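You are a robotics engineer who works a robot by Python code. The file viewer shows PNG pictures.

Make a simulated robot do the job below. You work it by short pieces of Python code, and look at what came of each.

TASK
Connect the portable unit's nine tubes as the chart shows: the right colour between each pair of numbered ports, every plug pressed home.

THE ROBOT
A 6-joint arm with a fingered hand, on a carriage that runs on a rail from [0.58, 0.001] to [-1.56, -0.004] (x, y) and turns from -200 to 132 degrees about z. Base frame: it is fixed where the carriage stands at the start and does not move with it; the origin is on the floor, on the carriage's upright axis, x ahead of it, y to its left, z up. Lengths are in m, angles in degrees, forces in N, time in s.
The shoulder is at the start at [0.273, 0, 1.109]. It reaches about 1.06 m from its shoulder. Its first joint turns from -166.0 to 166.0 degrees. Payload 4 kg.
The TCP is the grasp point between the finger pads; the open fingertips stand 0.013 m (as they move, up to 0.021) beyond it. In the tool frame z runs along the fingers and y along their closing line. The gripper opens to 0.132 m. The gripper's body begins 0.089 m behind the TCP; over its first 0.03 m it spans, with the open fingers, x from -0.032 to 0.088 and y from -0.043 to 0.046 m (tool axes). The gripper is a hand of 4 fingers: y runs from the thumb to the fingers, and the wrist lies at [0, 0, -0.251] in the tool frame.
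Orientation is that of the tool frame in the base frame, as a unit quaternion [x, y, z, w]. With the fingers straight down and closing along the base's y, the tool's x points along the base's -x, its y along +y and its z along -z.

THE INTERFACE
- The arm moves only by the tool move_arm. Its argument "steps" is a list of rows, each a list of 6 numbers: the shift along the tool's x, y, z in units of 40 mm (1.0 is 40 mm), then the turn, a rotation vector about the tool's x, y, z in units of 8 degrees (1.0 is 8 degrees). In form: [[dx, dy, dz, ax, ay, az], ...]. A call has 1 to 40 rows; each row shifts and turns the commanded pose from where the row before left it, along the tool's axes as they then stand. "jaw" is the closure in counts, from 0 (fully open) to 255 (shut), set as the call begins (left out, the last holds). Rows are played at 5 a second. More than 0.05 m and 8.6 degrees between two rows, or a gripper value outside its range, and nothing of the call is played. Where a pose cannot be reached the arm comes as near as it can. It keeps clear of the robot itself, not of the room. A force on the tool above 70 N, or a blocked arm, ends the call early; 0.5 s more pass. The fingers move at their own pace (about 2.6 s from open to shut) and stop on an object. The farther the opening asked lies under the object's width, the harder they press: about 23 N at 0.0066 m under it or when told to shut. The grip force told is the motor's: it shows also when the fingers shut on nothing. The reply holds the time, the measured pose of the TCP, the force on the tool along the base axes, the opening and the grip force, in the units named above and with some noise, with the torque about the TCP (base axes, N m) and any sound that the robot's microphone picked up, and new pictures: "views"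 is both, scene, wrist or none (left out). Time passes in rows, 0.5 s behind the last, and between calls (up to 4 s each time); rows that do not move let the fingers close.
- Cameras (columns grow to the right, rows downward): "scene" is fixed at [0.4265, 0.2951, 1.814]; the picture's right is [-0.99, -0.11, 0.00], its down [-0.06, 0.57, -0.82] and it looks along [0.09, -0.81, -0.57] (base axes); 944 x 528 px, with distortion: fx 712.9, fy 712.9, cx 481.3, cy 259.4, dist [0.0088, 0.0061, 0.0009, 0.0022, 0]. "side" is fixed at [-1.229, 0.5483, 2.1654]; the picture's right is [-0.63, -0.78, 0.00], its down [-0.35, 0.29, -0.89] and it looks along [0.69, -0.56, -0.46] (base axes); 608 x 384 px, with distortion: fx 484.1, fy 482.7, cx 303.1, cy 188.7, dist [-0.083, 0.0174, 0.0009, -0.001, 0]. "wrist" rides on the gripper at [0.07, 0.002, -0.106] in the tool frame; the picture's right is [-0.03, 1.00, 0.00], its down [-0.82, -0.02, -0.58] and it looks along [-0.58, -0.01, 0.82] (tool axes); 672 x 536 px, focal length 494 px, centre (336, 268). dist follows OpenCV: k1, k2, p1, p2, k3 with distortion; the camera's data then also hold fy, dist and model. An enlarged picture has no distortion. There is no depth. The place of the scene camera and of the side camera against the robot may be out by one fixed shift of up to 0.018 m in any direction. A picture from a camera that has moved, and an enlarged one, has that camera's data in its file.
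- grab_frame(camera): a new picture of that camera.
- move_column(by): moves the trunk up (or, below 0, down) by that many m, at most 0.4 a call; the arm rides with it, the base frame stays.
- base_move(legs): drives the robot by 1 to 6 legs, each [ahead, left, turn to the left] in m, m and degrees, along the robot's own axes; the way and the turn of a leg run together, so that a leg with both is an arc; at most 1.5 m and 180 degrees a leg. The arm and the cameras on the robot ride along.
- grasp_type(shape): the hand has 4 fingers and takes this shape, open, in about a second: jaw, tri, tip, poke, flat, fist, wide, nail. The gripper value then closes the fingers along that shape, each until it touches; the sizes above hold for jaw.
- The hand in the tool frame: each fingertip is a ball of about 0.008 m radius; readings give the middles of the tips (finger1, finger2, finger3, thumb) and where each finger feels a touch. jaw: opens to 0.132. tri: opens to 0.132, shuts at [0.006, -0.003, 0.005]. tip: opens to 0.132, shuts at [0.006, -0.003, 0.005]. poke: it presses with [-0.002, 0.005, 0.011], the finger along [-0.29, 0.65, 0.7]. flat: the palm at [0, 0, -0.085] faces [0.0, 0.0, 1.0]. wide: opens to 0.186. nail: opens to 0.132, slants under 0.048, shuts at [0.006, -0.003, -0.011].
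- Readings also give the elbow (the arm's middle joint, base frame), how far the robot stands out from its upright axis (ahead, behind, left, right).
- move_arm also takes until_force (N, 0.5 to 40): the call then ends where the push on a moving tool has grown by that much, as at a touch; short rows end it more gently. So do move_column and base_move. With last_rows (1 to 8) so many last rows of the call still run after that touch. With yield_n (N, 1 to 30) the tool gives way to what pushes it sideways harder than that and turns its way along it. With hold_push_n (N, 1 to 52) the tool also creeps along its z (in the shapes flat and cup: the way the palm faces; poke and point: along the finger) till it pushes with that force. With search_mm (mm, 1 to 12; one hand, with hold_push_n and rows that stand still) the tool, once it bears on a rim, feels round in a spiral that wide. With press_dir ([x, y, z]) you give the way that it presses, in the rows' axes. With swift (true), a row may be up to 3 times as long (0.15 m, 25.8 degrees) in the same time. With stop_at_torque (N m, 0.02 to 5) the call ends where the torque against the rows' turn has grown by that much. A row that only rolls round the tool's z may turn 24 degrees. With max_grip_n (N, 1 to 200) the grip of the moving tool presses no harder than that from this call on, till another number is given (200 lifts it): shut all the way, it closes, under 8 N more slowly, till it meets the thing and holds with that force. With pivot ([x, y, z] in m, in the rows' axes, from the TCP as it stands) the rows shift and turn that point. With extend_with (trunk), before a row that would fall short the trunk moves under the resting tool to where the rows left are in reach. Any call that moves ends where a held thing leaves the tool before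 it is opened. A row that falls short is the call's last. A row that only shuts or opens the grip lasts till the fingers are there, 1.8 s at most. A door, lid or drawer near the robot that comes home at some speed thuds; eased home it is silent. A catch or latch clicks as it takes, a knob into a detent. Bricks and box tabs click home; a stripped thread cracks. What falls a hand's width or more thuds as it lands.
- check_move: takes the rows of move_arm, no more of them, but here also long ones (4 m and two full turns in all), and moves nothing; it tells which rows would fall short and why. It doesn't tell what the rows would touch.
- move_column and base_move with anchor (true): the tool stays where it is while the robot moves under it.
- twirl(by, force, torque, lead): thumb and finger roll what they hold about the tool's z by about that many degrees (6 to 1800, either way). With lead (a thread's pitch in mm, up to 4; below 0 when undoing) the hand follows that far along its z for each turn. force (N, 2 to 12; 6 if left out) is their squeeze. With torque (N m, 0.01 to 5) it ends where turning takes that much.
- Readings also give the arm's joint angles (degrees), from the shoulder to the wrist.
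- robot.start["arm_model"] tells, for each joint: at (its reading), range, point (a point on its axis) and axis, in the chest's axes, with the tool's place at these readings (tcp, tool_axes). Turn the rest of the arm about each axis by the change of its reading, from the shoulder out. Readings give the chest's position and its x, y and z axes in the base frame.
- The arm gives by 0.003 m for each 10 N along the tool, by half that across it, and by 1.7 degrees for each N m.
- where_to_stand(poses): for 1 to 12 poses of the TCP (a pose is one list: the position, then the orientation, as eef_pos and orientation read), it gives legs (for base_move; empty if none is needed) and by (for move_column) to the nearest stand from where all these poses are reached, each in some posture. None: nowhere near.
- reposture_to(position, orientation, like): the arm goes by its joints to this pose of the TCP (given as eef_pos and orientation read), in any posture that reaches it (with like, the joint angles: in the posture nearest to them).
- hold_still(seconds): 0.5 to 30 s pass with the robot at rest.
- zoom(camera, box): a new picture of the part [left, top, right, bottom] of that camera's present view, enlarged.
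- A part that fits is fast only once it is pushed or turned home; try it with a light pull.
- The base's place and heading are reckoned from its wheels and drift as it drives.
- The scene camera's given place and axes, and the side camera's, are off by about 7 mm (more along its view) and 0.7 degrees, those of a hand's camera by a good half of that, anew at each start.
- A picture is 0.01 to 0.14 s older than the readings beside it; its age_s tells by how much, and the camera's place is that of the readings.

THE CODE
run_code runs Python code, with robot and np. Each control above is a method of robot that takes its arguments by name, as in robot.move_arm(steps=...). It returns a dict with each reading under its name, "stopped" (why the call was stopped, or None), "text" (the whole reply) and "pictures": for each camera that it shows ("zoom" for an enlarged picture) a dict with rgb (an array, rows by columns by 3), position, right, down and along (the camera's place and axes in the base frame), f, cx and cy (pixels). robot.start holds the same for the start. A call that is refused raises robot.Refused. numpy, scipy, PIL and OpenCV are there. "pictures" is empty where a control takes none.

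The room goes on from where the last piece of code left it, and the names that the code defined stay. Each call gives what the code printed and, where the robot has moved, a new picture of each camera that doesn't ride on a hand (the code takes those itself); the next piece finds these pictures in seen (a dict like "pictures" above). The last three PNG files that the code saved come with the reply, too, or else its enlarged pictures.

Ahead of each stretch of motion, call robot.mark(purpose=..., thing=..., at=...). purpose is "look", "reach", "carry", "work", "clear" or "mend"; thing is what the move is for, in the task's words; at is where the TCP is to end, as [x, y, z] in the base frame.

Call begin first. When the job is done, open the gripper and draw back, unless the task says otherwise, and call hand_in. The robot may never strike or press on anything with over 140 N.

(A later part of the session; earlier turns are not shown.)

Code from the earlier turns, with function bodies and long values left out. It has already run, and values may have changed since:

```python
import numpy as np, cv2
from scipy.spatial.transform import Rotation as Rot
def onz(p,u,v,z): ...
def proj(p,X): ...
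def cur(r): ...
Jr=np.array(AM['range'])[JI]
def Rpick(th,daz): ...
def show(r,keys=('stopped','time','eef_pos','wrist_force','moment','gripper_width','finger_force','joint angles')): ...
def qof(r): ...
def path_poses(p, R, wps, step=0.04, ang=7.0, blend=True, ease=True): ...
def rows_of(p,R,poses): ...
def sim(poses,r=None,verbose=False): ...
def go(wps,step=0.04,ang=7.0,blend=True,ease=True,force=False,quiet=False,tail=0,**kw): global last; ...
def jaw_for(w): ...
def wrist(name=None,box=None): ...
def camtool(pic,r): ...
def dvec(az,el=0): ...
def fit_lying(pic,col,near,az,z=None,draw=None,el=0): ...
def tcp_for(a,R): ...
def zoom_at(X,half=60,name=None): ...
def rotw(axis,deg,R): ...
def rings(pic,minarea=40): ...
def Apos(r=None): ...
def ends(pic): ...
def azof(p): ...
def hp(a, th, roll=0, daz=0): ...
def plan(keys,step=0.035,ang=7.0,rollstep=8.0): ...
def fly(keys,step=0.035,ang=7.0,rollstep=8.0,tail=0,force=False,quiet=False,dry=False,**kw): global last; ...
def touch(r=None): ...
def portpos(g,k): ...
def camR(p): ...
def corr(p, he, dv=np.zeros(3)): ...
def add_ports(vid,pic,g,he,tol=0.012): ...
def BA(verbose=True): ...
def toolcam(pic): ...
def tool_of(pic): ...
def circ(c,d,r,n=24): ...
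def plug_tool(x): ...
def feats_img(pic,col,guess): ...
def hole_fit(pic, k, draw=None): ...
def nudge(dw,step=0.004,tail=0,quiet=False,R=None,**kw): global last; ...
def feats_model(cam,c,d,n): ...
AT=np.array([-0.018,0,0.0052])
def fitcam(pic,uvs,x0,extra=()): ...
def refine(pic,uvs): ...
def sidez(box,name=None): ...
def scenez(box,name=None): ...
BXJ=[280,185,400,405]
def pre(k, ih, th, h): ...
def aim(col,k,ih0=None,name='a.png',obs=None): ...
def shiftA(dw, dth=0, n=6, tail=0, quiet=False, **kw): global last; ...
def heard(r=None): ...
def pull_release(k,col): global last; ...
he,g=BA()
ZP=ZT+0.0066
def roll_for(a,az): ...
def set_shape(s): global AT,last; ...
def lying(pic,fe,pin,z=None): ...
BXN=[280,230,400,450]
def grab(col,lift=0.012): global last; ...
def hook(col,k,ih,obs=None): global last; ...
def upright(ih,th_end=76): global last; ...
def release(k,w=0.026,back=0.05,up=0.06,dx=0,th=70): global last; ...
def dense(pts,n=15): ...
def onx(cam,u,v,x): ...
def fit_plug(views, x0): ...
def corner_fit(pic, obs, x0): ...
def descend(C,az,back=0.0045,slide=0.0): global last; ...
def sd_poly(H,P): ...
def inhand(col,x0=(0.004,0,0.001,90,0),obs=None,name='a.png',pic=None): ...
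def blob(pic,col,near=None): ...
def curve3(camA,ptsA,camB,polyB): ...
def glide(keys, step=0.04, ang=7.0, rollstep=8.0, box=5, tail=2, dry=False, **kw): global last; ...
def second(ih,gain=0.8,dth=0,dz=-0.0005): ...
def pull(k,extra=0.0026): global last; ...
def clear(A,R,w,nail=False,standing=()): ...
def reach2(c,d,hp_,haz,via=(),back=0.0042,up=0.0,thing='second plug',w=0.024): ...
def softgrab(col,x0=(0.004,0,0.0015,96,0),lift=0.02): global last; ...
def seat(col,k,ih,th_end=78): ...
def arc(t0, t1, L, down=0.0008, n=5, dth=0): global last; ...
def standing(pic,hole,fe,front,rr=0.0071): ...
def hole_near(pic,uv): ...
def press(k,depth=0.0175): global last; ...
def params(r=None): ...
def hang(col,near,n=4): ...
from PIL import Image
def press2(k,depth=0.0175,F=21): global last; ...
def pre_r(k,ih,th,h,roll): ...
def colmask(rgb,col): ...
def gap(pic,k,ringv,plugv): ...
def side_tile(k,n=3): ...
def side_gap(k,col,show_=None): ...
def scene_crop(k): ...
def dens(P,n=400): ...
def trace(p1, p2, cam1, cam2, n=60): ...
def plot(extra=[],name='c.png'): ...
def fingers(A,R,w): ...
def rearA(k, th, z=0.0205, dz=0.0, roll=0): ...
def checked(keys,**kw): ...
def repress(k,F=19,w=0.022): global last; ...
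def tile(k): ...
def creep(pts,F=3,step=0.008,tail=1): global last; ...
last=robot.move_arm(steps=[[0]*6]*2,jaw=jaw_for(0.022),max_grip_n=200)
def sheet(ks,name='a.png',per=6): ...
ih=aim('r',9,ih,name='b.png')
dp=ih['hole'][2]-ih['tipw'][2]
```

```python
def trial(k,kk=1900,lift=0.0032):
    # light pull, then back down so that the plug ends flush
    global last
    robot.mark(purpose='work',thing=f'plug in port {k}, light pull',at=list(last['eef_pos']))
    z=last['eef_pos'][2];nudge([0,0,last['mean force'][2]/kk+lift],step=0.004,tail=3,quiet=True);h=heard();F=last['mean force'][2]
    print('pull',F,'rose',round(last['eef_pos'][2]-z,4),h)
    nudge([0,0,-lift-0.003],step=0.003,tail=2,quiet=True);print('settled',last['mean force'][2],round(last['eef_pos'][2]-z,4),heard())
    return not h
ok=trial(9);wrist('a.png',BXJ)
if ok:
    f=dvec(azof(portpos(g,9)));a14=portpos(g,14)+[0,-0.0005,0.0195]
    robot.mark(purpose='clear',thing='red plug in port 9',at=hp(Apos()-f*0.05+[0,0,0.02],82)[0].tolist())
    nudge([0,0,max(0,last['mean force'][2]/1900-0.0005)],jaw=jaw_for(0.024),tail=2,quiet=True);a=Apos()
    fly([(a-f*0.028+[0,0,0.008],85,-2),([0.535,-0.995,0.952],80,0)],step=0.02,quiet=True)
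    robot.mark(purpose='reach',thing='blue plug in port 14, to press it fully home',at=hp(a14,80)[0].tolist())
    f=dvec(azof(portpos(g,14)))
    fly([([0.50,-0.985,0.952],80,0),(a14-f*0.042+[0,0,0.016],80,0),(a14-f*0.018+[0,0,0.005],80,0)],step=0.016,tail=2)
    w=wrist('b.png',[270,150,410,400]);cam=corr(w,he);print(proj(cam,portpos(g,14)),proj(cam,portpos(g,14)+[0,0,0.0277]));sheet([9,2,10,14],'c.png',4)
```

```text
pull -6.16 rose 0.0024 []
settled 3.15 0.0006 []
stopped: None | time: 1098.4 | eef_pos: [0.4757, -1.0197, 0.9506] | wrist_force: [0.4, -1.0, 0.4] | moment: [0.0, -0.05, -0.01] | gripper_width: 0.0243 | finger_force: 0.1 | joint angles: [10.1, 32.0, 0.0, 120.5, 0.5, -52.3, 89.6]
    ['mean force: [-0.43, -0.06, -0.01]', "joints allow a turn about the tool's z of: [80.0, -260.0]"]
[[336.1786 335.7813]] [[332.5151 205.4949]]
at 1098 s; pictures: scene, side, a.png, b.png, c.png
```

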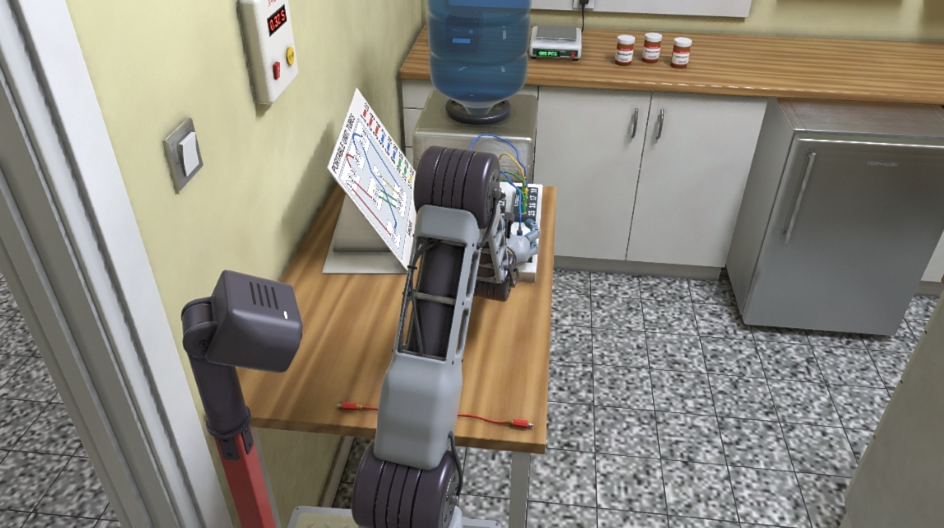

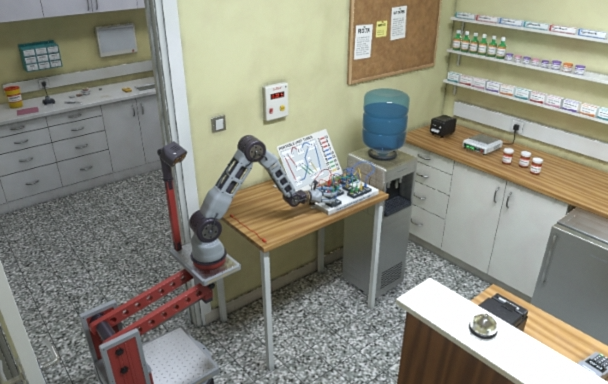

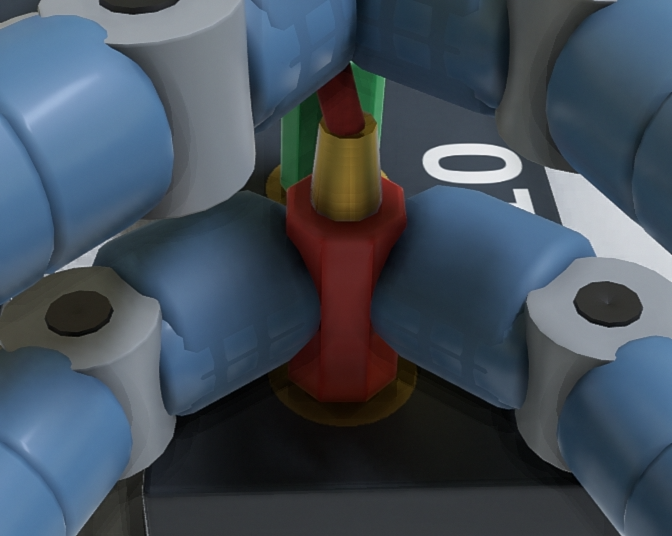

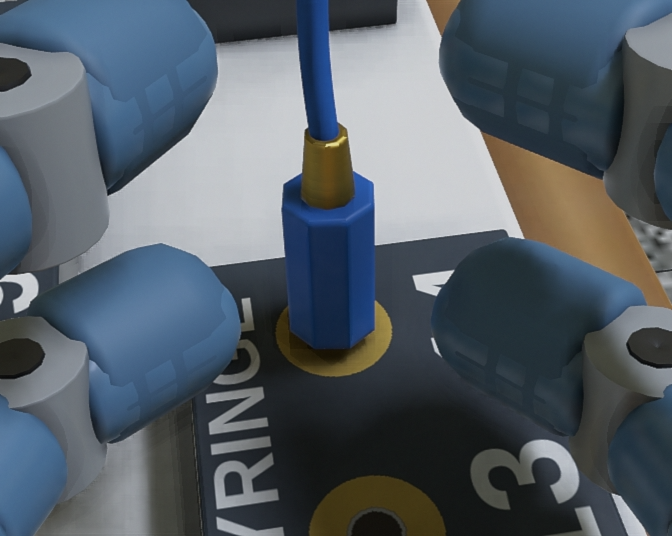

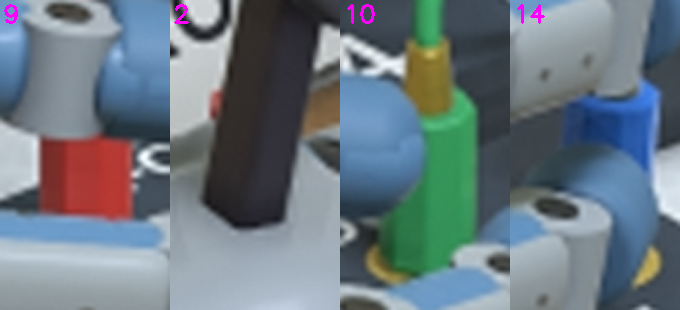

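```python
P=onz(cam,334,332,0.9068);Tp=onz(cam,328.5,196,0.9068+0.029);print(P,Tp)
tg=P*0.5+Tp*0.5;tg[2]=0.927;tg+=f*0.0004;e=tg-Apos();print(e)
nudge(e,step=0.006,tail=2,quiet=True);w2=wrist('b.png',BXJ)
t=inhand('b',x0=(0.006,0,0.001,80,0),pic=w2,name='b.png')
if abs(t['x'][1])<0.0025 and -0.0015<t['x'][2]<0.0035:
    last=robot.move_arm(steps=[[0]*6]*3,jaw=255,max_grip_n=6)
    last=robot.move_arm(steps=[[0]*6]*2,jaw=255,max_grip_n=200);show(last)
    sn=press2(14,depth=0.0125)
```

```text
[ 0.474  -1.0409  0.9068] [ 0.4742 -1.0406  0.9358]
[-0.0013 -0.0195 -0.005 ]
in hand [ 0.007  -0.      0.0035 82.4151  0.3554  0.2032] inliers 0.93
at 1100 s; pictures: scene, side, b.png
```

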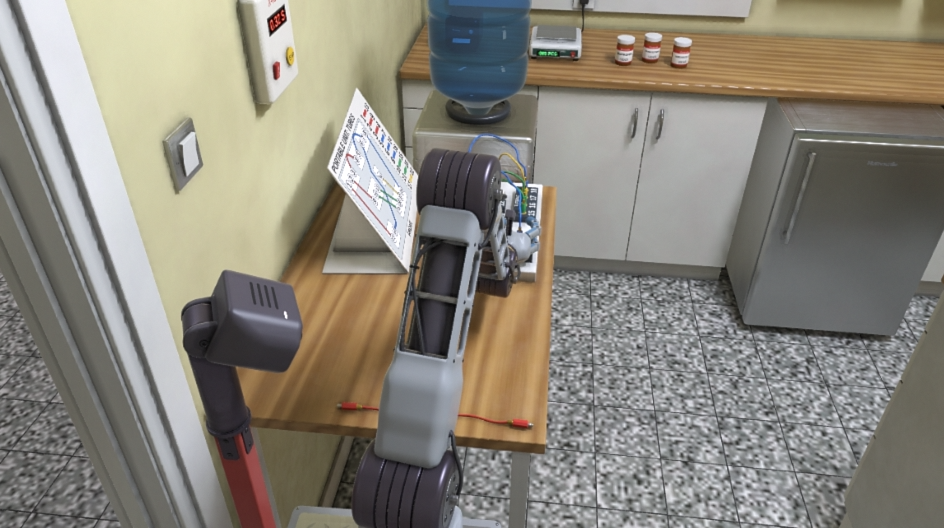

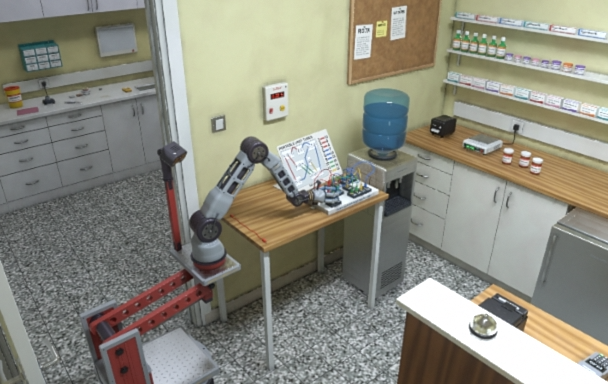

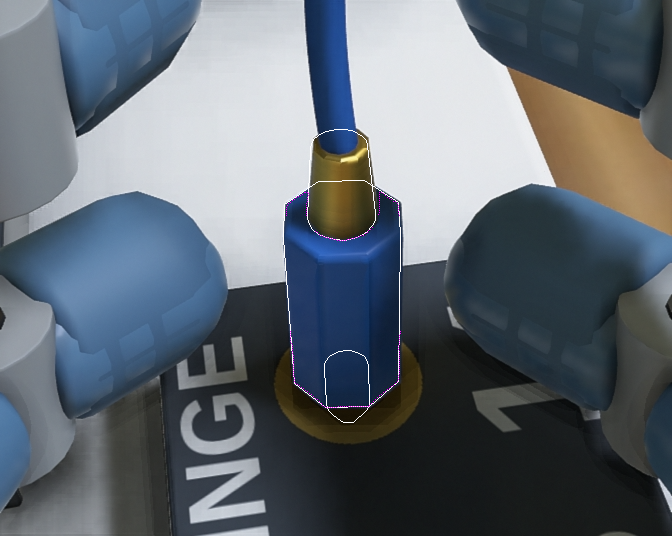

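```python
nudge(f*0.0009,tail=3,jaw=255,max_grip_n=6,quiet=True)
last=robot.move_arm(steps=[[0]*6]*2,jaw=255,max_grip_n=200);show(last)
sn=press2(14,depth=0.0135)
```

```text
stopped: None | time: 1102.2 | eef_pos: [0.4744, -1.0405, 0.9464] | wrist_force: [0.1, -0.6, -0.7] | moment: [-0.03, -0.01, 0.02] | gripper_width: 0.0 | finger_force: 22.6 | joint angles: [9.9, 34.1, 0.0, 116.9, 0.8, -50.9, 89.4]
    ['mean force: [0.37, -0.11, 0.1]', 'touch: [-, [-0.0177, 0.0077, 0.0049], [-0.018, -0.0041, 0.0051], -]', "joints allow a turn about the tool's z of: [80.0, -260.0]"]
stopped: stopped in row 9: the force on the tool changed by as much as was asked; the commanded pose now lies on the row's line, as far along as the tool got | time: 1104.6 | eef_pos: [0.4751, -1.0405, 0.9443] | wrist_force: [0.8, 3.2, 4.0] | moment: [0.05, -0.01, -0.01] | gripper_width: 0.0 | finger_force: 23.5 | joint angles: [9.8, 34.8, 0.0, 117.0, 0.9, -52.6, 89.3]
    ['touch: [-, [-0.0183, 0.0077, 0.0047], [-0.0184, -0.0042, 0.0051], -]', "joints allow a turn about the tool's z of: [80.0, -260.0]", "stopped in row 9: the force on the tool changed by as much as was asked; the commanded pose now lies on the row's line, as far along as the tool got"]
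went 0.0021 snap False
at 1105 s; pictures: scene, side, a.png
```

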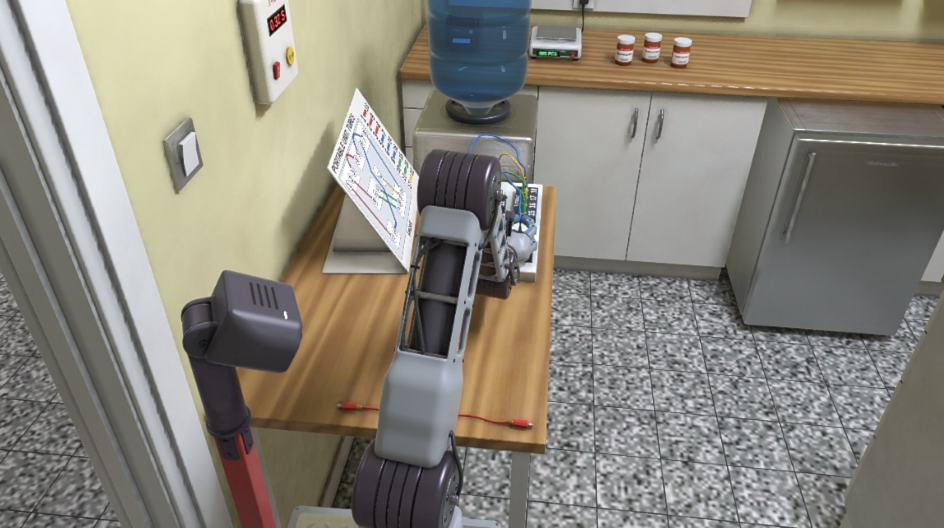

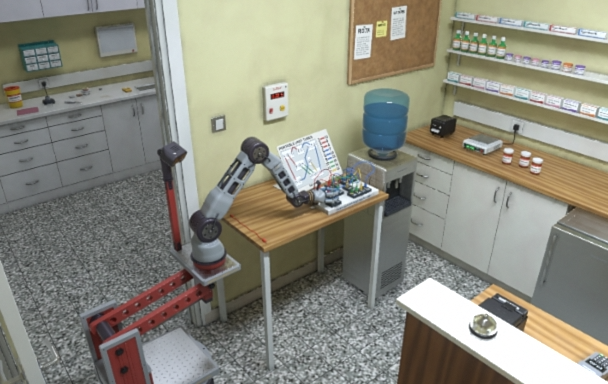

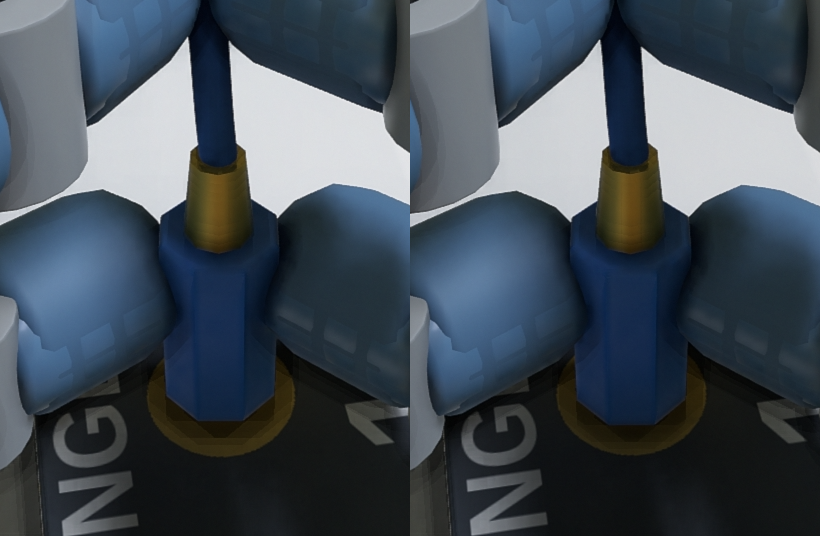

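```python
z0=wrist(None,BXJ)
nudge(-f*0.0022+[0,0,-0.008],step=0.002,tail=3);z1=wrist(None,BXJ)
Image.fromarray(np.concatenate([q['rgb'][:,130:540] for q in(z0,z1)],1)).save('a.png')
robot.mark(purpose='clear',thing='blue plug in port 14',at=hp([0.475,-0.85,1.02],35,-25)[0].tolist())
nudge([0,0,last['mean force'][2]/1900-0.0012],step=0.005,quiet=True)
nudge([0,0,0.0005],jaw=jaw_for(0.026),tail=2,quiet=True);a=Apos()
keys=[(a-f*0.028+[0,0,0.008],80,0),(a-f*0.07+[0,0,0.045],68,0),([0.48,-0.91,1.01],50,0),([0.475,-0.85,1.02],32,-20)]
print(checked(keys,step=0.028))
fly(keys,step=0.028)
sheet([14,9,2,15,10],'b.png',5);sc=scenez([500,408,545,436],'c.png')
```

```text
stopped: None | time: 1106.2 | eef_pos: [0.4745, -1.0396, 0.9435] | wrist_force: [-1.0, 0.1, 16.1] | moment: [-0.04, 0.06, -0.01] | gripper_width: 0.0 | finger_force: 23.4 | joint angles: [9.8, 35.2, 0.0, 117.3, 1.0, -54.0, 89.2]
    ['mean force: [-0.96, 0.89, 16.93]', 'touch: [-, [-0.0176, 0.008, 0.0047], [-0.0182, -0.0056, 0.0053], -]', "joints allow a turn about the tool's z of: [80.0, -260.0]"]
every row is in reach
fingertips at the last pose, as now bent (base frame): [[0.46, -0.882, 1.041], [0.454, -0.852, 1.023], [0.496, -0.847, 1.016], [0.501, -0.878, 1.033]]
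stopped: None | time: 1110.9 | eef_pos: [0.4776, -0.8616, 1.0332] | wrist_force: [-0.3, -0.3, -0.8] | moment: [0.01, -0.01, 0.0] | gripper_width: 0.0261 | finger_force: 0.0 | joint angles: [12.5, 4.8, 0.0, 113.7, 0.3, 29.7, 69.7]
    ["joints allow a turn about the tool's z of: [100.0, -240.0]"]
at 1111 s; pictures: scene, side, a.png, b.png, c.png
```

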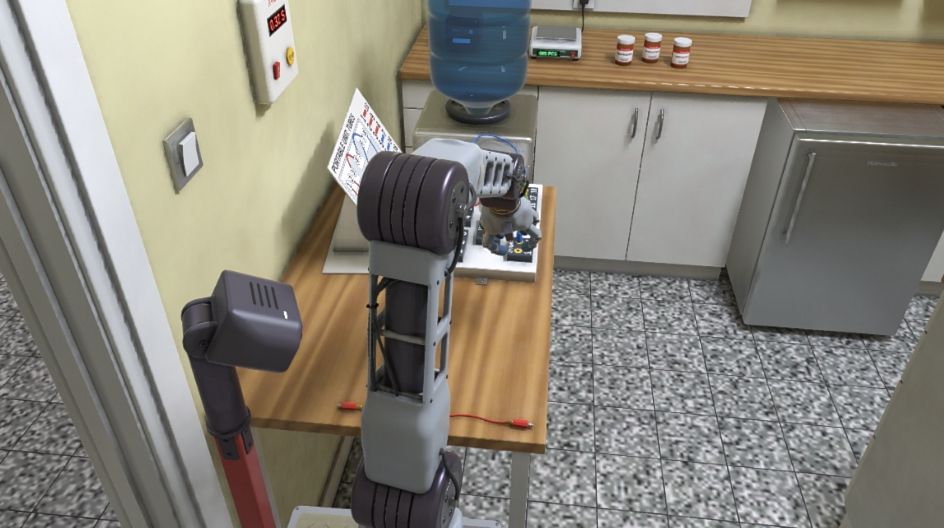

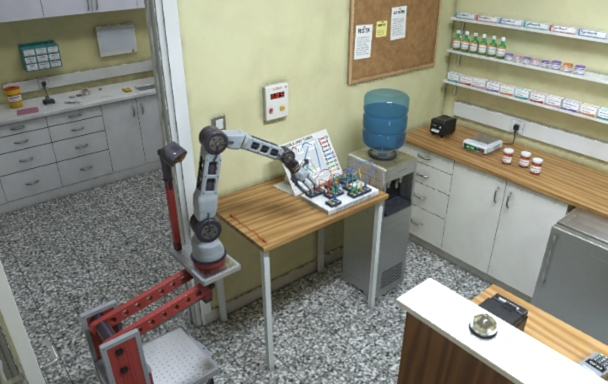

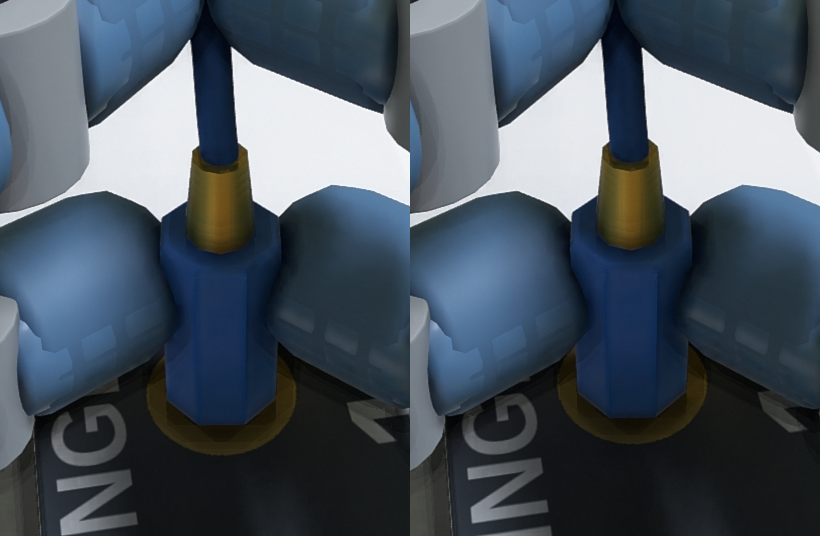

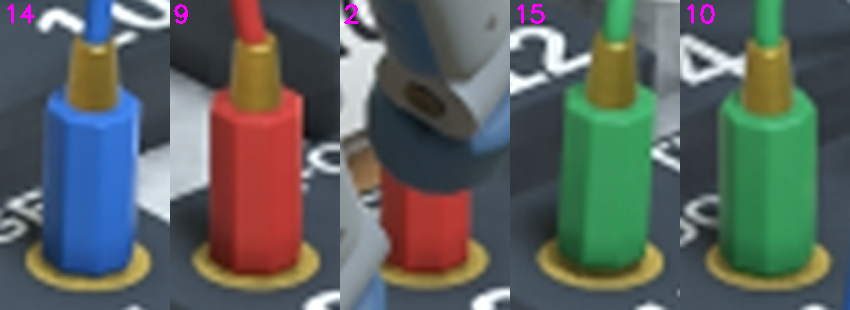

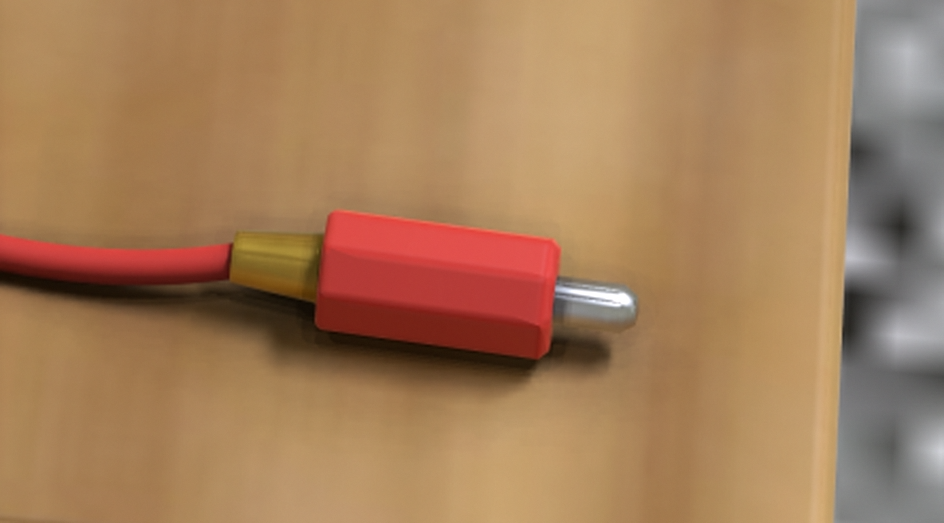

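```python
a_=onz(sc,233,258,ZP);b_=onz(sc,613,305,ZP);d=(b_-a_)/np.linalg.norm(b_-a_);C=a_+d*0.0232;az=np.degrees(np.arctan2(d[1],d[0]))%360
AT_j=AT.copy();AT=np.array([-0.018,0,-0.0105]);rl=roll_for(C,az);print(C,az,rl,Jr)
keys=[([0.46,-0.72,1.0],12,-62),([0.447,-0.58,0.96],2,rl+10),(C+[0.006,0,0.055],0,rl)]
fly(keys+[(C+[0.005,0,0.001],0,rl)],step=0.03,dry=True)
print(checked(keys+[(C+[0.005,0,0.001],0,rl)],step=0.03))
AT=AT_j
```

```text
[ 0.4367 -0.5415  0.8663] 177.58188359263025 -116.76224527255701 [[-164.  164.]
 [ -84.  118.]
 [   2.  147.]
 [-164.  164.]
 [-115.  115.]
 [-172.  172.]]
17 [(14, 0.0, [30.0, -8.0, 147.0, 0.0, 42.0, -27.0]), (15, 0.0, [30.0, -5.0, 148.0, -0.0, 37.0, -27.0]), (16, 0.0, [30.0, -3.0, 149.0, -0.0, 34.0, -27.0])]
[[ 13.   5. 114.   0.  32.  66.]
 [ 14.   3. 115.   0.  39.  53.]
 [ 15.   2. 118.   0.  45.  39.]
 [ 17.  -1. 122.   0.  48.  25.]
 [ 19.  -4. 128.   0.  50.   9.]
 [ 22.  -8. 134.   0.  51.  -7.]
 [ 27. -11. 140.   0.  50. -21.]
 [ 30.  -8. 147.   0.  42. -27.]
 [ 30.  -3. 149.  -0.  34. -27.]] [ 30.  -3. 149.  -0.  34. -27.]
would fall short: row 16, 17 (row 16: joint 3 at its end (1 is at the shoulder); short by 0.018 m and 0.0 degrees; the last pose is in reach with the trunk moved by -0.05 m; with extend_with the robot looks for a place from which the rows are in reach)
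fingertips at the last pose, as now bent (base frame): [[0.477, -0.564, 0.851], [0.441, -0.563, 0.851], [0.442, -0.521, 0.851], [0.478, -0.522, 0.85]]
at 1111 s; pictures: scene, side
```

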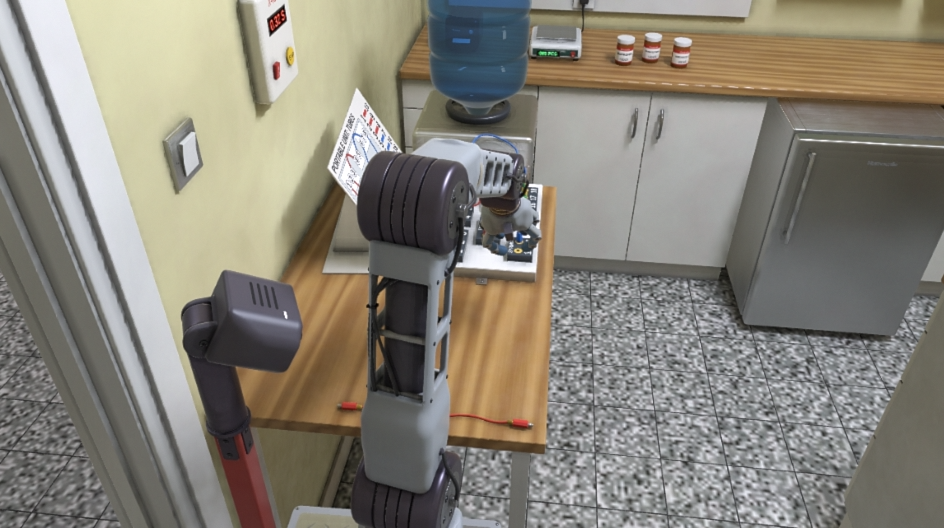

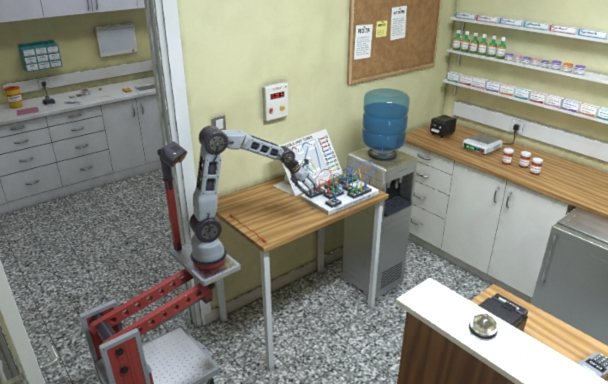

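```python
AT=np.array([-0.018,0,-0.0105])
def Rlean(az,al,be): return Rpick(90+al,az)@Rot.from_euler('x',be,degrees=True).as_matrix()
for al,be in [(3,3),(3,-3),(4,4),(4,-4),(3,5),(3,-5),(2,6),(2,-6)]:
    R=Rlean(az,al,be);A=C-d*0.0045+[0,0,0.001]
    wps=[hp([0.46,-0.72,1.0],12,-62),(tcp_for(A+[0,-0.03,0.09],R),R),(tcp_for(A+[0,0,0.05],R),R),(tcp_for(A-[0,0,0.004],R),R)]
    p,Rc=cur(last);poses=path_poses(p,Rc,wps,0.03,7,True,True);Q,bad=sim(poses)
    print(al,be,R[:,2].round(3),Q[-1].round(1),len(bad),robot.check_move(steps=rows_of(p,Rc,poses))['text'].split('\n')[0][:110])
AT=AT_j
```

```text
3 3 [ 0.054  0.05  -0.997] [ 31.2  -0.5 147.1   2.1  37.5 -28.9] 2 every row is in reach
3 -3 [ 0.05  -0.054 -0.997] [ 33.8  -3.3 150.2   7.7  32.3 -36.1] 3 would fall short: row 15, 16, 17 (row 15: joint 3 at its end (1 is at the shoulder); short by 0.006 m and 0.0 
4 4 [ 0.072  0.067 -0.995] [ 31.6   0.2 146.3   2.7  38.9 -29.8] 1 every row is in reach
4 -4 [ 0.067 -0.073 -0.995] [ 35.1  -3.5 150.4  10.3  32.1 -39.6] 3 would fall short: row 15, 16, 17 (row 15: joint 3 at its end (1 is at the shoulder); short by 0.007 m and 0.0 
3 5 [ 0.056  0.085 -0.995] [ 30.4   0.5 146.1   0.7  39.3 -27. ] 1 every row is in reach
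3 -5 [ 0.048 -0.089 -0.995] [ 34.7  -4.2 151.2  10.1  30.6 -39.1] 3 would fall short: row 15, 16, 17 (row 15: joint 3 at its end (1 is at the shoulder); short by 0.015 m and 0.0 
2 6 [ 0.039  0.103 -0.994] [ 29.3   0.8 145.8  -1.2  39.7 -24.3] 0 every row is in reach
2 -6 [ 0.03  -0.106 -0.994] [ 34.4  -4.8 152.    9.8  29.  -38.6] 4 would fall short: row 15, 16, 17 (row 15: joint 3 at its end (1 is at the shoulder); short by 0.02 m and 0.0 d
at 1111 s; pictures: scene, side
```

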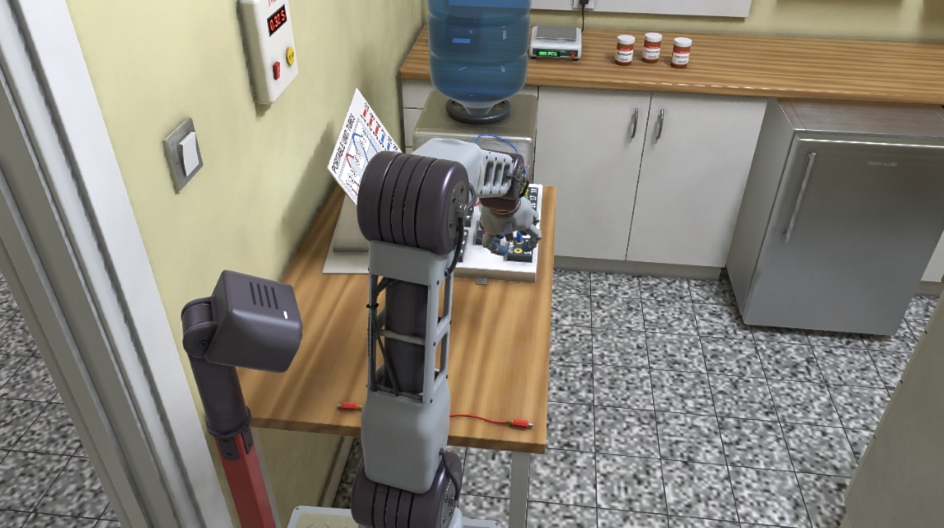

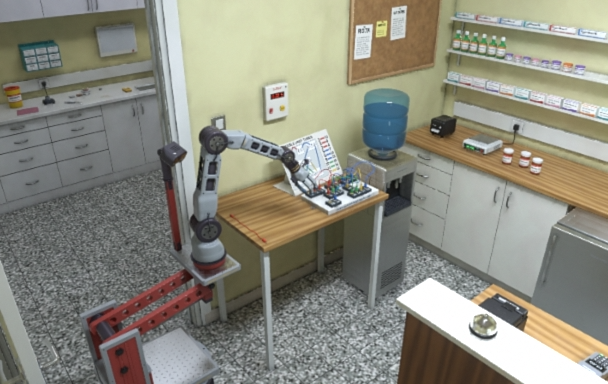

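```python
robot.mark(purpose='reach',thing='plug of the third red tube',at=(C+[0.023,0,-0.009]).tolist())
set_shape('nail')
R=Rlean(az,2,5);A=C-d*0.0045+[0,0,0.001]
wps=[hp([0.46,-0.72,1.0],12,-62),(tcp_for(A+[0,-0.035,0.09],R),R),(tcp_for(A-R[:,2]*0.052,R),R)]
go(wps,step=0.03,tail=2,jaw=jaw_for(0.0175),force=True)
p1=wrist('a.png',[270,130,410,310])
```

```text
stopped: None | time: 1115.4 | eef_pos: [0.4577, -0.5452, 0.9096] | wrist_force: [0.1, -0.4, -0.4] | moment: [-0.01, -0.01, -0.02] | gripper_width: 0.0165 | finger_force: 0.1 | joint angles: [29.7, -6.2, 0.0, 141.5, -0.3, 50.0, -25.4]
    ['mean force: [-0.29, -0.6, -0.29]', "joints allow a turn about the tool's z of: [190.0, -140.0]"]
at 1115 s; pictures: scene, side, a.png
```

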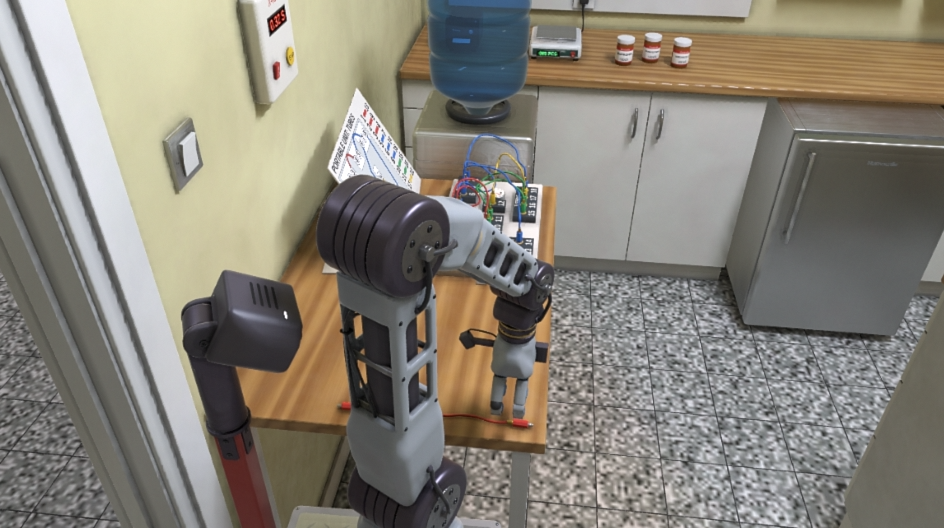

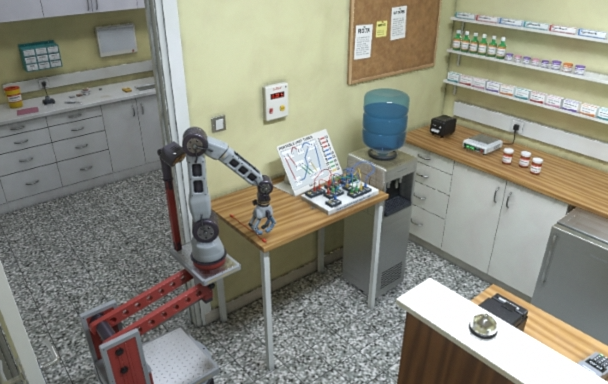

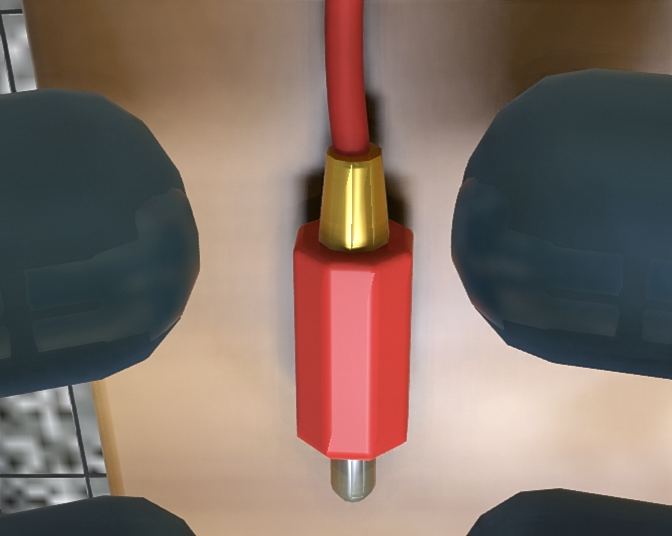

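```python
C,az=lying(p1,(354,153),(353,479));d=dvec(az)
R=Rlean(az,2,5);A=C-d*0.0045;A[2]=0.8683;A[1]-=0.0002
pre_=A-R[:,2]*0.015
go([(tcp_for(pre_,R),R)],step=0.015,tail=1,quiet=True,force=True)
e=pre_-Apos();print('err',e.round(4))
nudge(np.array([e[0]*0.6,e[1]*0.6,0])+R[:,2]*0.021,step=0.004,until_force=4);print(Apos())
w2=wrist(None,BXN);t=inhand('r',x0=(0.005,0,0.0015,92,0),pic=w2,name='b.png')
if abs(t['x'][1])<0.0022 and -0.001<t['x'][2]<0.0032 and Apos()[2]<0.8702:
    robot.mark(purpose='carry',thing='red tube, first plug to port 13',at=hp([0.4737,-1.004,0.947],92)[0].tolist())
    grab('r')
    ih=inhand('r',x0=(0.005,0,0.0014,93,0),name='a.png')
```

```text
plug [ 0.4361 -0.5424  0.8663] az 176.6 len 0.0422 (0.043)
err [-0.0005  0.0008  0.0009]
stopped: stopped in row 6: the force on the tool changed by as much as was asked; the commanded pose now lies on the row's line, as far along as the tool got | time: 1118.3 | eef_pos: [0.4585, -0.5441, 0.8589] | wrist_force: [0.5, -0.8, 1.9] | moment: [-0.05, 0.01, 0.03] | gripper_width: 0.0173 | finger_force: 0.0 | joint angles: [29.8, -0.1, 0.0, 145.6, -0.4, 39.7, -24.6]
    ['touch: [-, [-0.0188, 0.017, -0.0047], -, -]', "joints allow a turn about the tool's z of: [190.0, -140.0]", "stopped in row 6: the force on the tool changed by as much as was asked; the commanded pose now lies on the row's line, as far along as the tool got"]
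[ 0.4401 -0.544   0.8688]
in hand [ 0.0039 -0.0009  0.0023 89.9196 -0.3065  4.8119] inliers 0.99
stopped: None | time: 1120.4 | eef_pos: [0.459, -0.544, 0.8587] | wrist_force: [-1.5, -0.2, 2.8] | moment: [-0.02, -0.07, -0.01] | gripper_width: 0.0 | finger_force: 22.8 | joint angles: [29.8, -0.1, 0.0, 145.6, -0.2, 39.9, -24.8]
    ['mean force: [-0.96, -0.65, 2.62]', 'touch: [-, [-0.0185, 0.0068, -0.0121], [-0.019, -0.0056, -0.0119], -]', "joints allow a turn about the tool's z of: [190.0, -140.0]"]
stopped: None | time: 1121.5 | eef_pos: [0.4593, -0.5424, 0.8692] | wrist_force: [-0.1, 1.0, -0.2] | moment: [-0.01, -0.02, 0.02] | gripper_width: 0.0 | finger_force: 23.0 | joint angles: [29.7, -1.8, 0.0, 144.9, -0.3, 42.2, -24.6]
    ['mean force: [-0.01, -0.08, 0.21]', 'touch: [-, [-0.0188, 0.0071, -0.0117], [-0.0181, -0.0061, -0.0115], -]', "joints allow a turn about the tool's z of: [190.0, -140.0]"]
[[0.0182, 0.006, -0.01], [-0.0182, 0.0116, -0.0109], [-0.0188, -0.0111, -0.0124], [0.0176, -0.0072, -0.0104]] [ 0.4409 -0.5423  0.879 ]
in hand [ 0.0041 -0.0003  0.0011 94.8588  0.4706  1.3013] inliers 0.89
at 1122 s; pictures: scene, side, b.png, a.png
```

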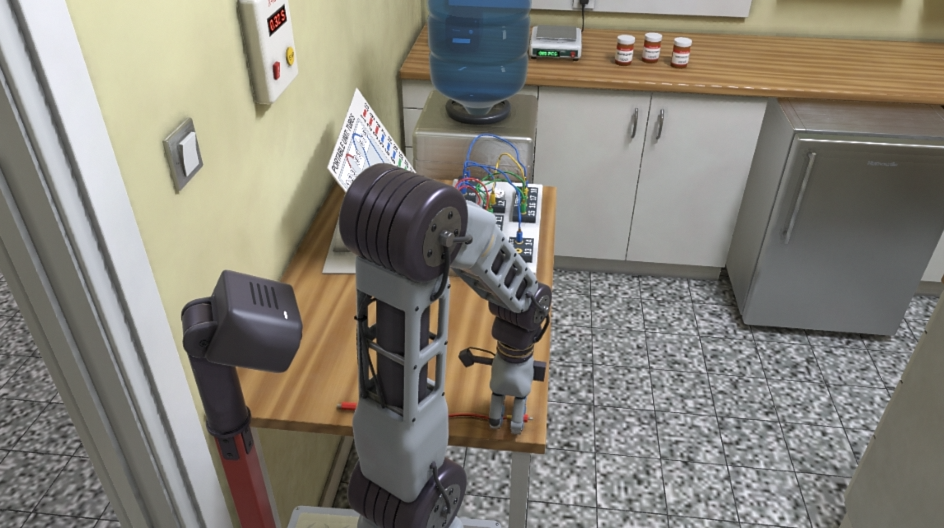

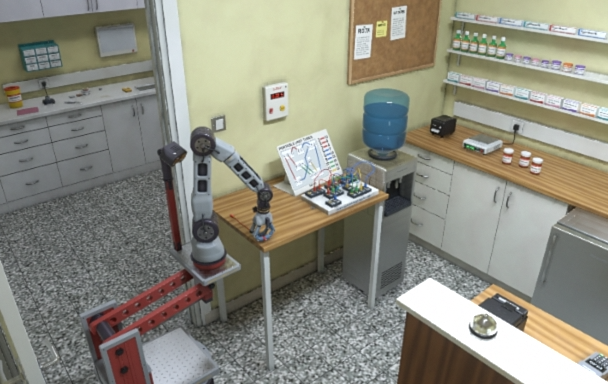

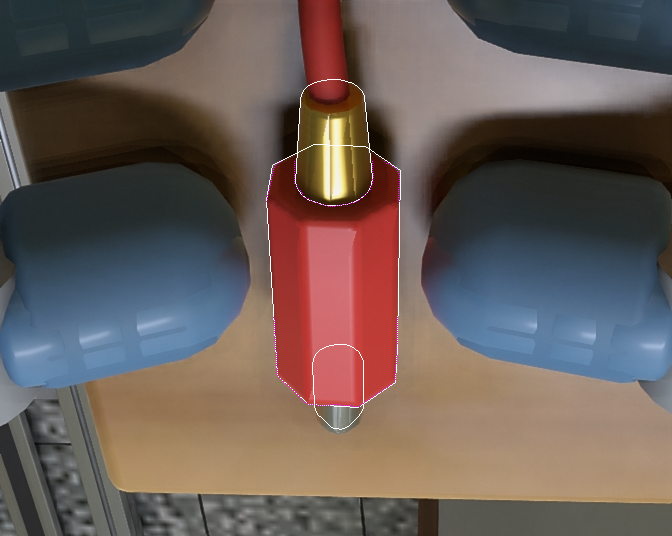

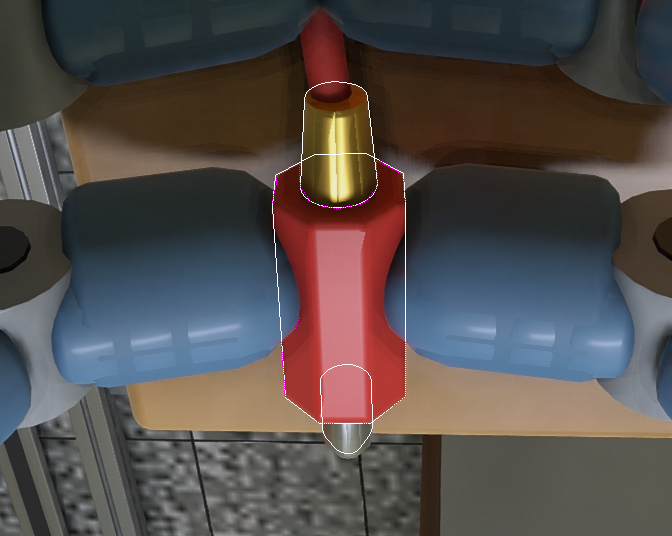

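```python
k=13;TH=92.5;apre=pre(13,ih,TH,0.012);print(apre,params())
keys=[([0.455,-0.59,0.97],0,-105),([0.485,-0.67,1.06],6,-85),([0.497,-0.75,1.10],16,-68),([0.492,-0.83,1.085],36,-55),([0.482,-0.90,1.04],60,-35),([0.476,-0.965,0.985],82,-10),(apre,TH,0)]
fly(keys,step=0.02,ang=5.5,rollstep=7,dry=True);txt=checked(keys,step=0.02,ang=5.5,rollstep=7);print(txt)
if txt.startswith('every row'):
    fly(keys,step=0.02,ang=5.5,rollstep=7,tail=2,force=True)
    ih=aim('r',13,ih);sidez([285,160,365,220],'b.png');scenez([440,210,560,330],'c.png')
```

```text
[ 0.4736 -1.004   0.9453] [   0.4409   -0.5423    0.879    -5.3289 -115.1588]
35 []
[[ 29.  -3. 144.  -0.  44. -24.]
 [ 24.  -9. 137.  -0.  53. -17.]
 [ 18. -10. 127.  -0.  60.  -5.]
 [ 13.  -7. 116.  -0.  63.   9.]
 [ 10.  -3. 110.  -0.  56.  24.]
 [ 10.  -1. 115.   0.  28.  36.]
 [ 10.   4. 124.   0.  -4.  51.]
 [ 11.  15. 128.  -0. -36.  70.]
 [ 11.  31. 125.  -0. -64.  86.]] [ 11.  36. 122.  -0. -71.  90.]
every row is in reach
fingertips at the last pose, as now bent (base frame): [[0.467, -1.004, 0.98], [0.46, -1.002, 0.944], [0.483, -1.006, 0.944], [0.479, -1.006, 0.98]]
stopped: None | time: 1134.2 | eef_pos: [0.471, -1.015, 0.9618] | wrist_force: [0.2, 0.0, -0.3] | moment: [-0.05, 0.0, 0.0] | gripper_width: 0.0 | finger_force: 22.7 | joint angles: [10.6, 36.7, 0.0, 121.9, 0.2, -70.9, 89.9]
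    ['mean force: [-0.1, 0.45, 0.05]', 'touch: [-, [-0.0182, 0.0065, -0.0123], [-0.0182, -0.0052, -0.0118], -]', "joints allow a turn about the tool's z of: [80.0, -260.0]"]
in hand [ 0.0048 -0.0003  0.0025 95.6018  0.3245  0.95  ] inliers 0.88
hole [ 0.4727 -1.0073  0.9068] r 0.0092 68 grid [ 0.4737 -1.004   0.9068] | tip [ 0.4712 -1.0077  0.9178] dir [ 0.0038  0.056  -0.9985] | hole-tip [ 0.0015  0.0004 -0.0111] | pose [ 0.4696 -1.0163  0.9636]
at 1134 s; pictures: scene, side, a.png, b.png, c.png
```

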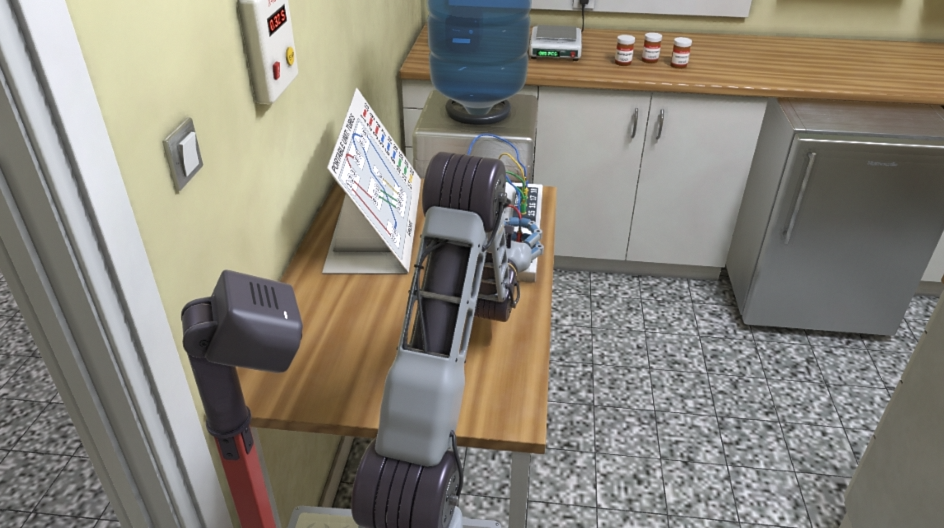

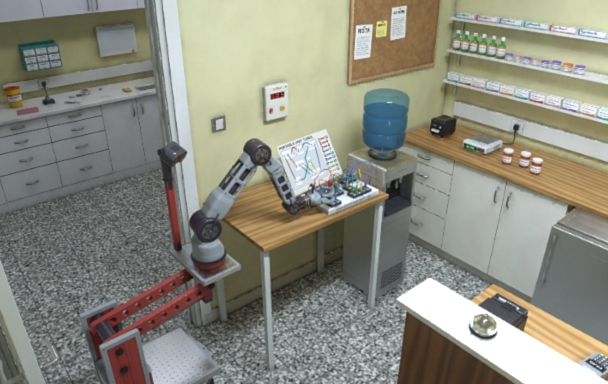

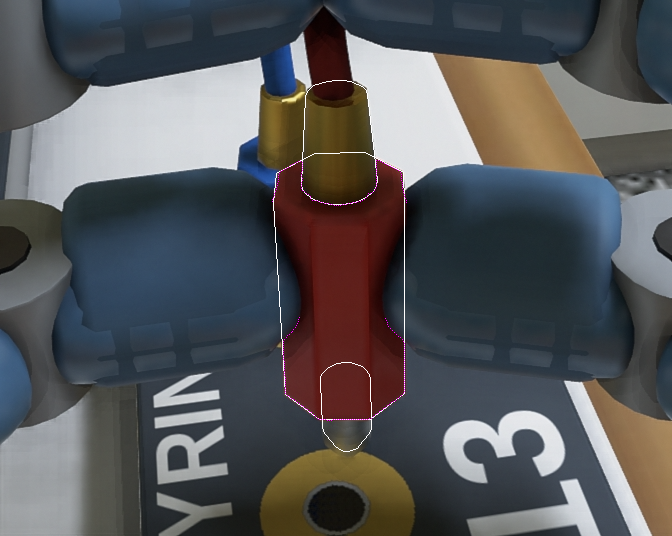

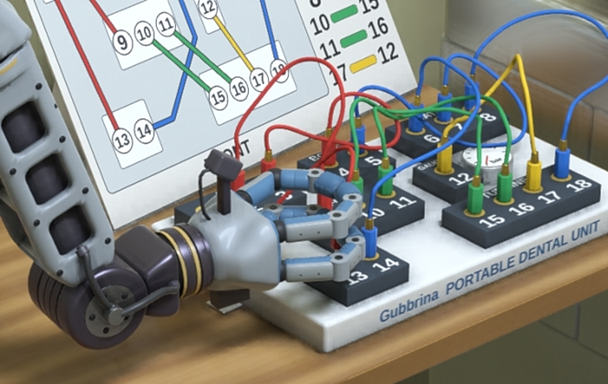

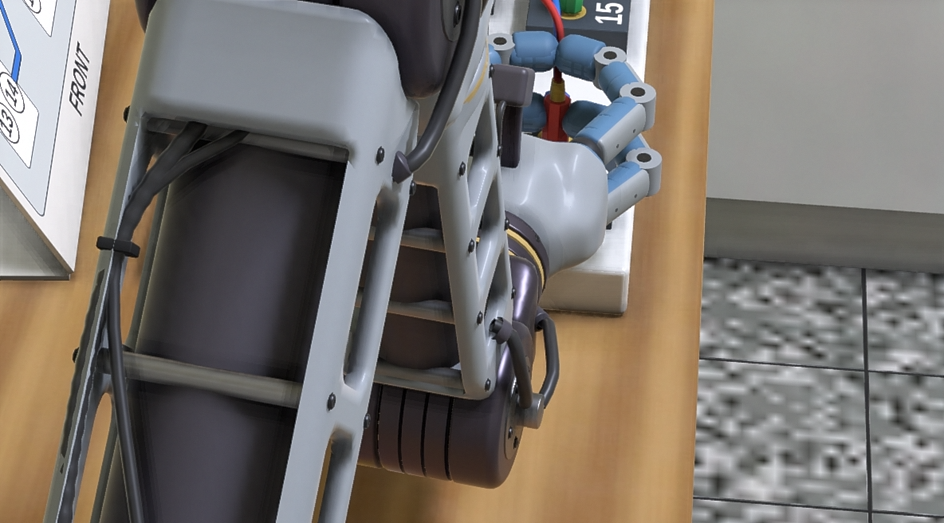

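```python
ih=hook('r',13,ih);dp=ih['hole'][2]-ih['tipw'][2];print('depth',dp,touch());Image.open('a.png').save('b.png')
if 0.001<dp<0.005 and np.hypot(*ih['delta'][:2])<0.003:
    if np.hypot(*ih['dw'][:2])>0.035:
        second(ih,gain=1.1,dz=-0.001);ih=aim('r',13,ih,name='c.png')
    if np.hypot(*ih['dw'][:2])<0.042: sn=press2(13,depth=0.017)
```

```text
in hand [ 0.0049 -0.0003  0.0025 95.8302  0.1665  0.1894] inliers 0.9
hole [ 0.474  -1.0052  0.9068] r 0.00916 61 grid [ 0.4737 -1.004   0.9068] | tip [ 0.4737 -1.0068  0.9102] dir [ 0.0053  0.061  -0.9981] | hole-tip [ 0.0002  0.0016 -0.0034] | pose [ 0.4721 -1.0156  0.956 ]
stopped: stopped in row 7: the force on the tool changed by as much as was asked; the commanded pose now lies on the row's line, as far along as the tool got | time: 1137.4 | eef_pos: [0.4727, -1.0159, 0.9502] | wrist_force: [-0.1, 0.1, 0.1] | moment: [-0.01, 0.0, 0.03] | gripper_width: 0.0 | finger_force: 22.5 | joint angles: [10.5, 38.3, 0.0, 121.8, 0.4, -72.4, 89.8]
    ['touch: [-, [-0.0185, 0.0068, -0.0126], [-0.0175, -0.006, -0.0113], -]', "joints allow a turn about the tool's z of: [80.0, -260.0]", "stopped in row 7: the force on the tool changed by as much as was asked; the commanded pose now lies on the row's line, as far along as the tool got"]
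in hand [ 0.0044 -0.0004  0.0019 94.89   -0.0451 -0.0947] inliers 0.9
hole [ 0.4738 -1.0052  0.9068] r 0.00922 54 grid [ 0.4737 -1.004   0.9068] | tip [ 0.4738 -1.0057  0.9053] dir [ 0.0085  0.0445 -0.999 ] | hole-tip [-0.      0.0005  0.0014] | pose [ 0.472  -1.0146  0.9506]
depth 0.001438349742925893 ['touch: [-, [-0.0185, 0.0068, -0.0126], [-0.0175, -0.006, -0.0113], -]']
stopped: None | time: 1138.5 | eef_pos: [0.4736, -1.0145, 0.9499] | wrist_force: [1.0, -1.2, 2.3] | moment: [-0.03, -0.03, 0.0] | gripper_width: 0.0 | finger_force: 23.3 | joint angles: [10.5, 38.3, 0.0, 122.0, 0.3, -72.7, 89.9]
    ['mean force: [0.84, -1.76, 2.37]', 'touch: [-, [-0.0184, 0.0064, -0.012], [-0.0174, -0.0064, -0.0122], -]', "joints allow a turn about the tool's z of: [80.0, -260.0]"]
in hand [ 0.0043 -0.0004  0.0023 92.5277 -0.5224 -0.1747] inliers 0.88
hole [ 0.4747 -1.0048  0.9068] r 0.00913 55 grid [ 0.4737 -1.004   0.9068] | tip [ 0.4745 -1.0066  0.904 ] dir [ 0.0095  0.0001 -0.9999] | hole-tip [0.0001 0.0017 0.0028] | pose [ 0.4727 -1.0138  0.9491]
stopped: None | time: 1142.5 | eef_pos: [0.4734, -1.0143, 0.941] | wrist_force: [-0.4, 1.1, 19.1] | moment: [0.17, -0.05, 0.0] | gripper_width: 0.0 | finger_force: 23.6 | joint angles: [10.5, 39.7, 0.0, 121.8, 0.4, -74.1, 89.8]
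    ['mean force: [0.59, 1.24, 19.21]', 'touch: [-, [-0.0172, 0.0065, -0.0123], [-0.0184, -0.0056, -0.0117], -]', "joints allow a turn about the tool's z of: [80.0, -260.0]", 'heard: snap']
went 0.0089 snap True
at 1142 s; pictures: scene, side, b.png, c.png, a.png
```

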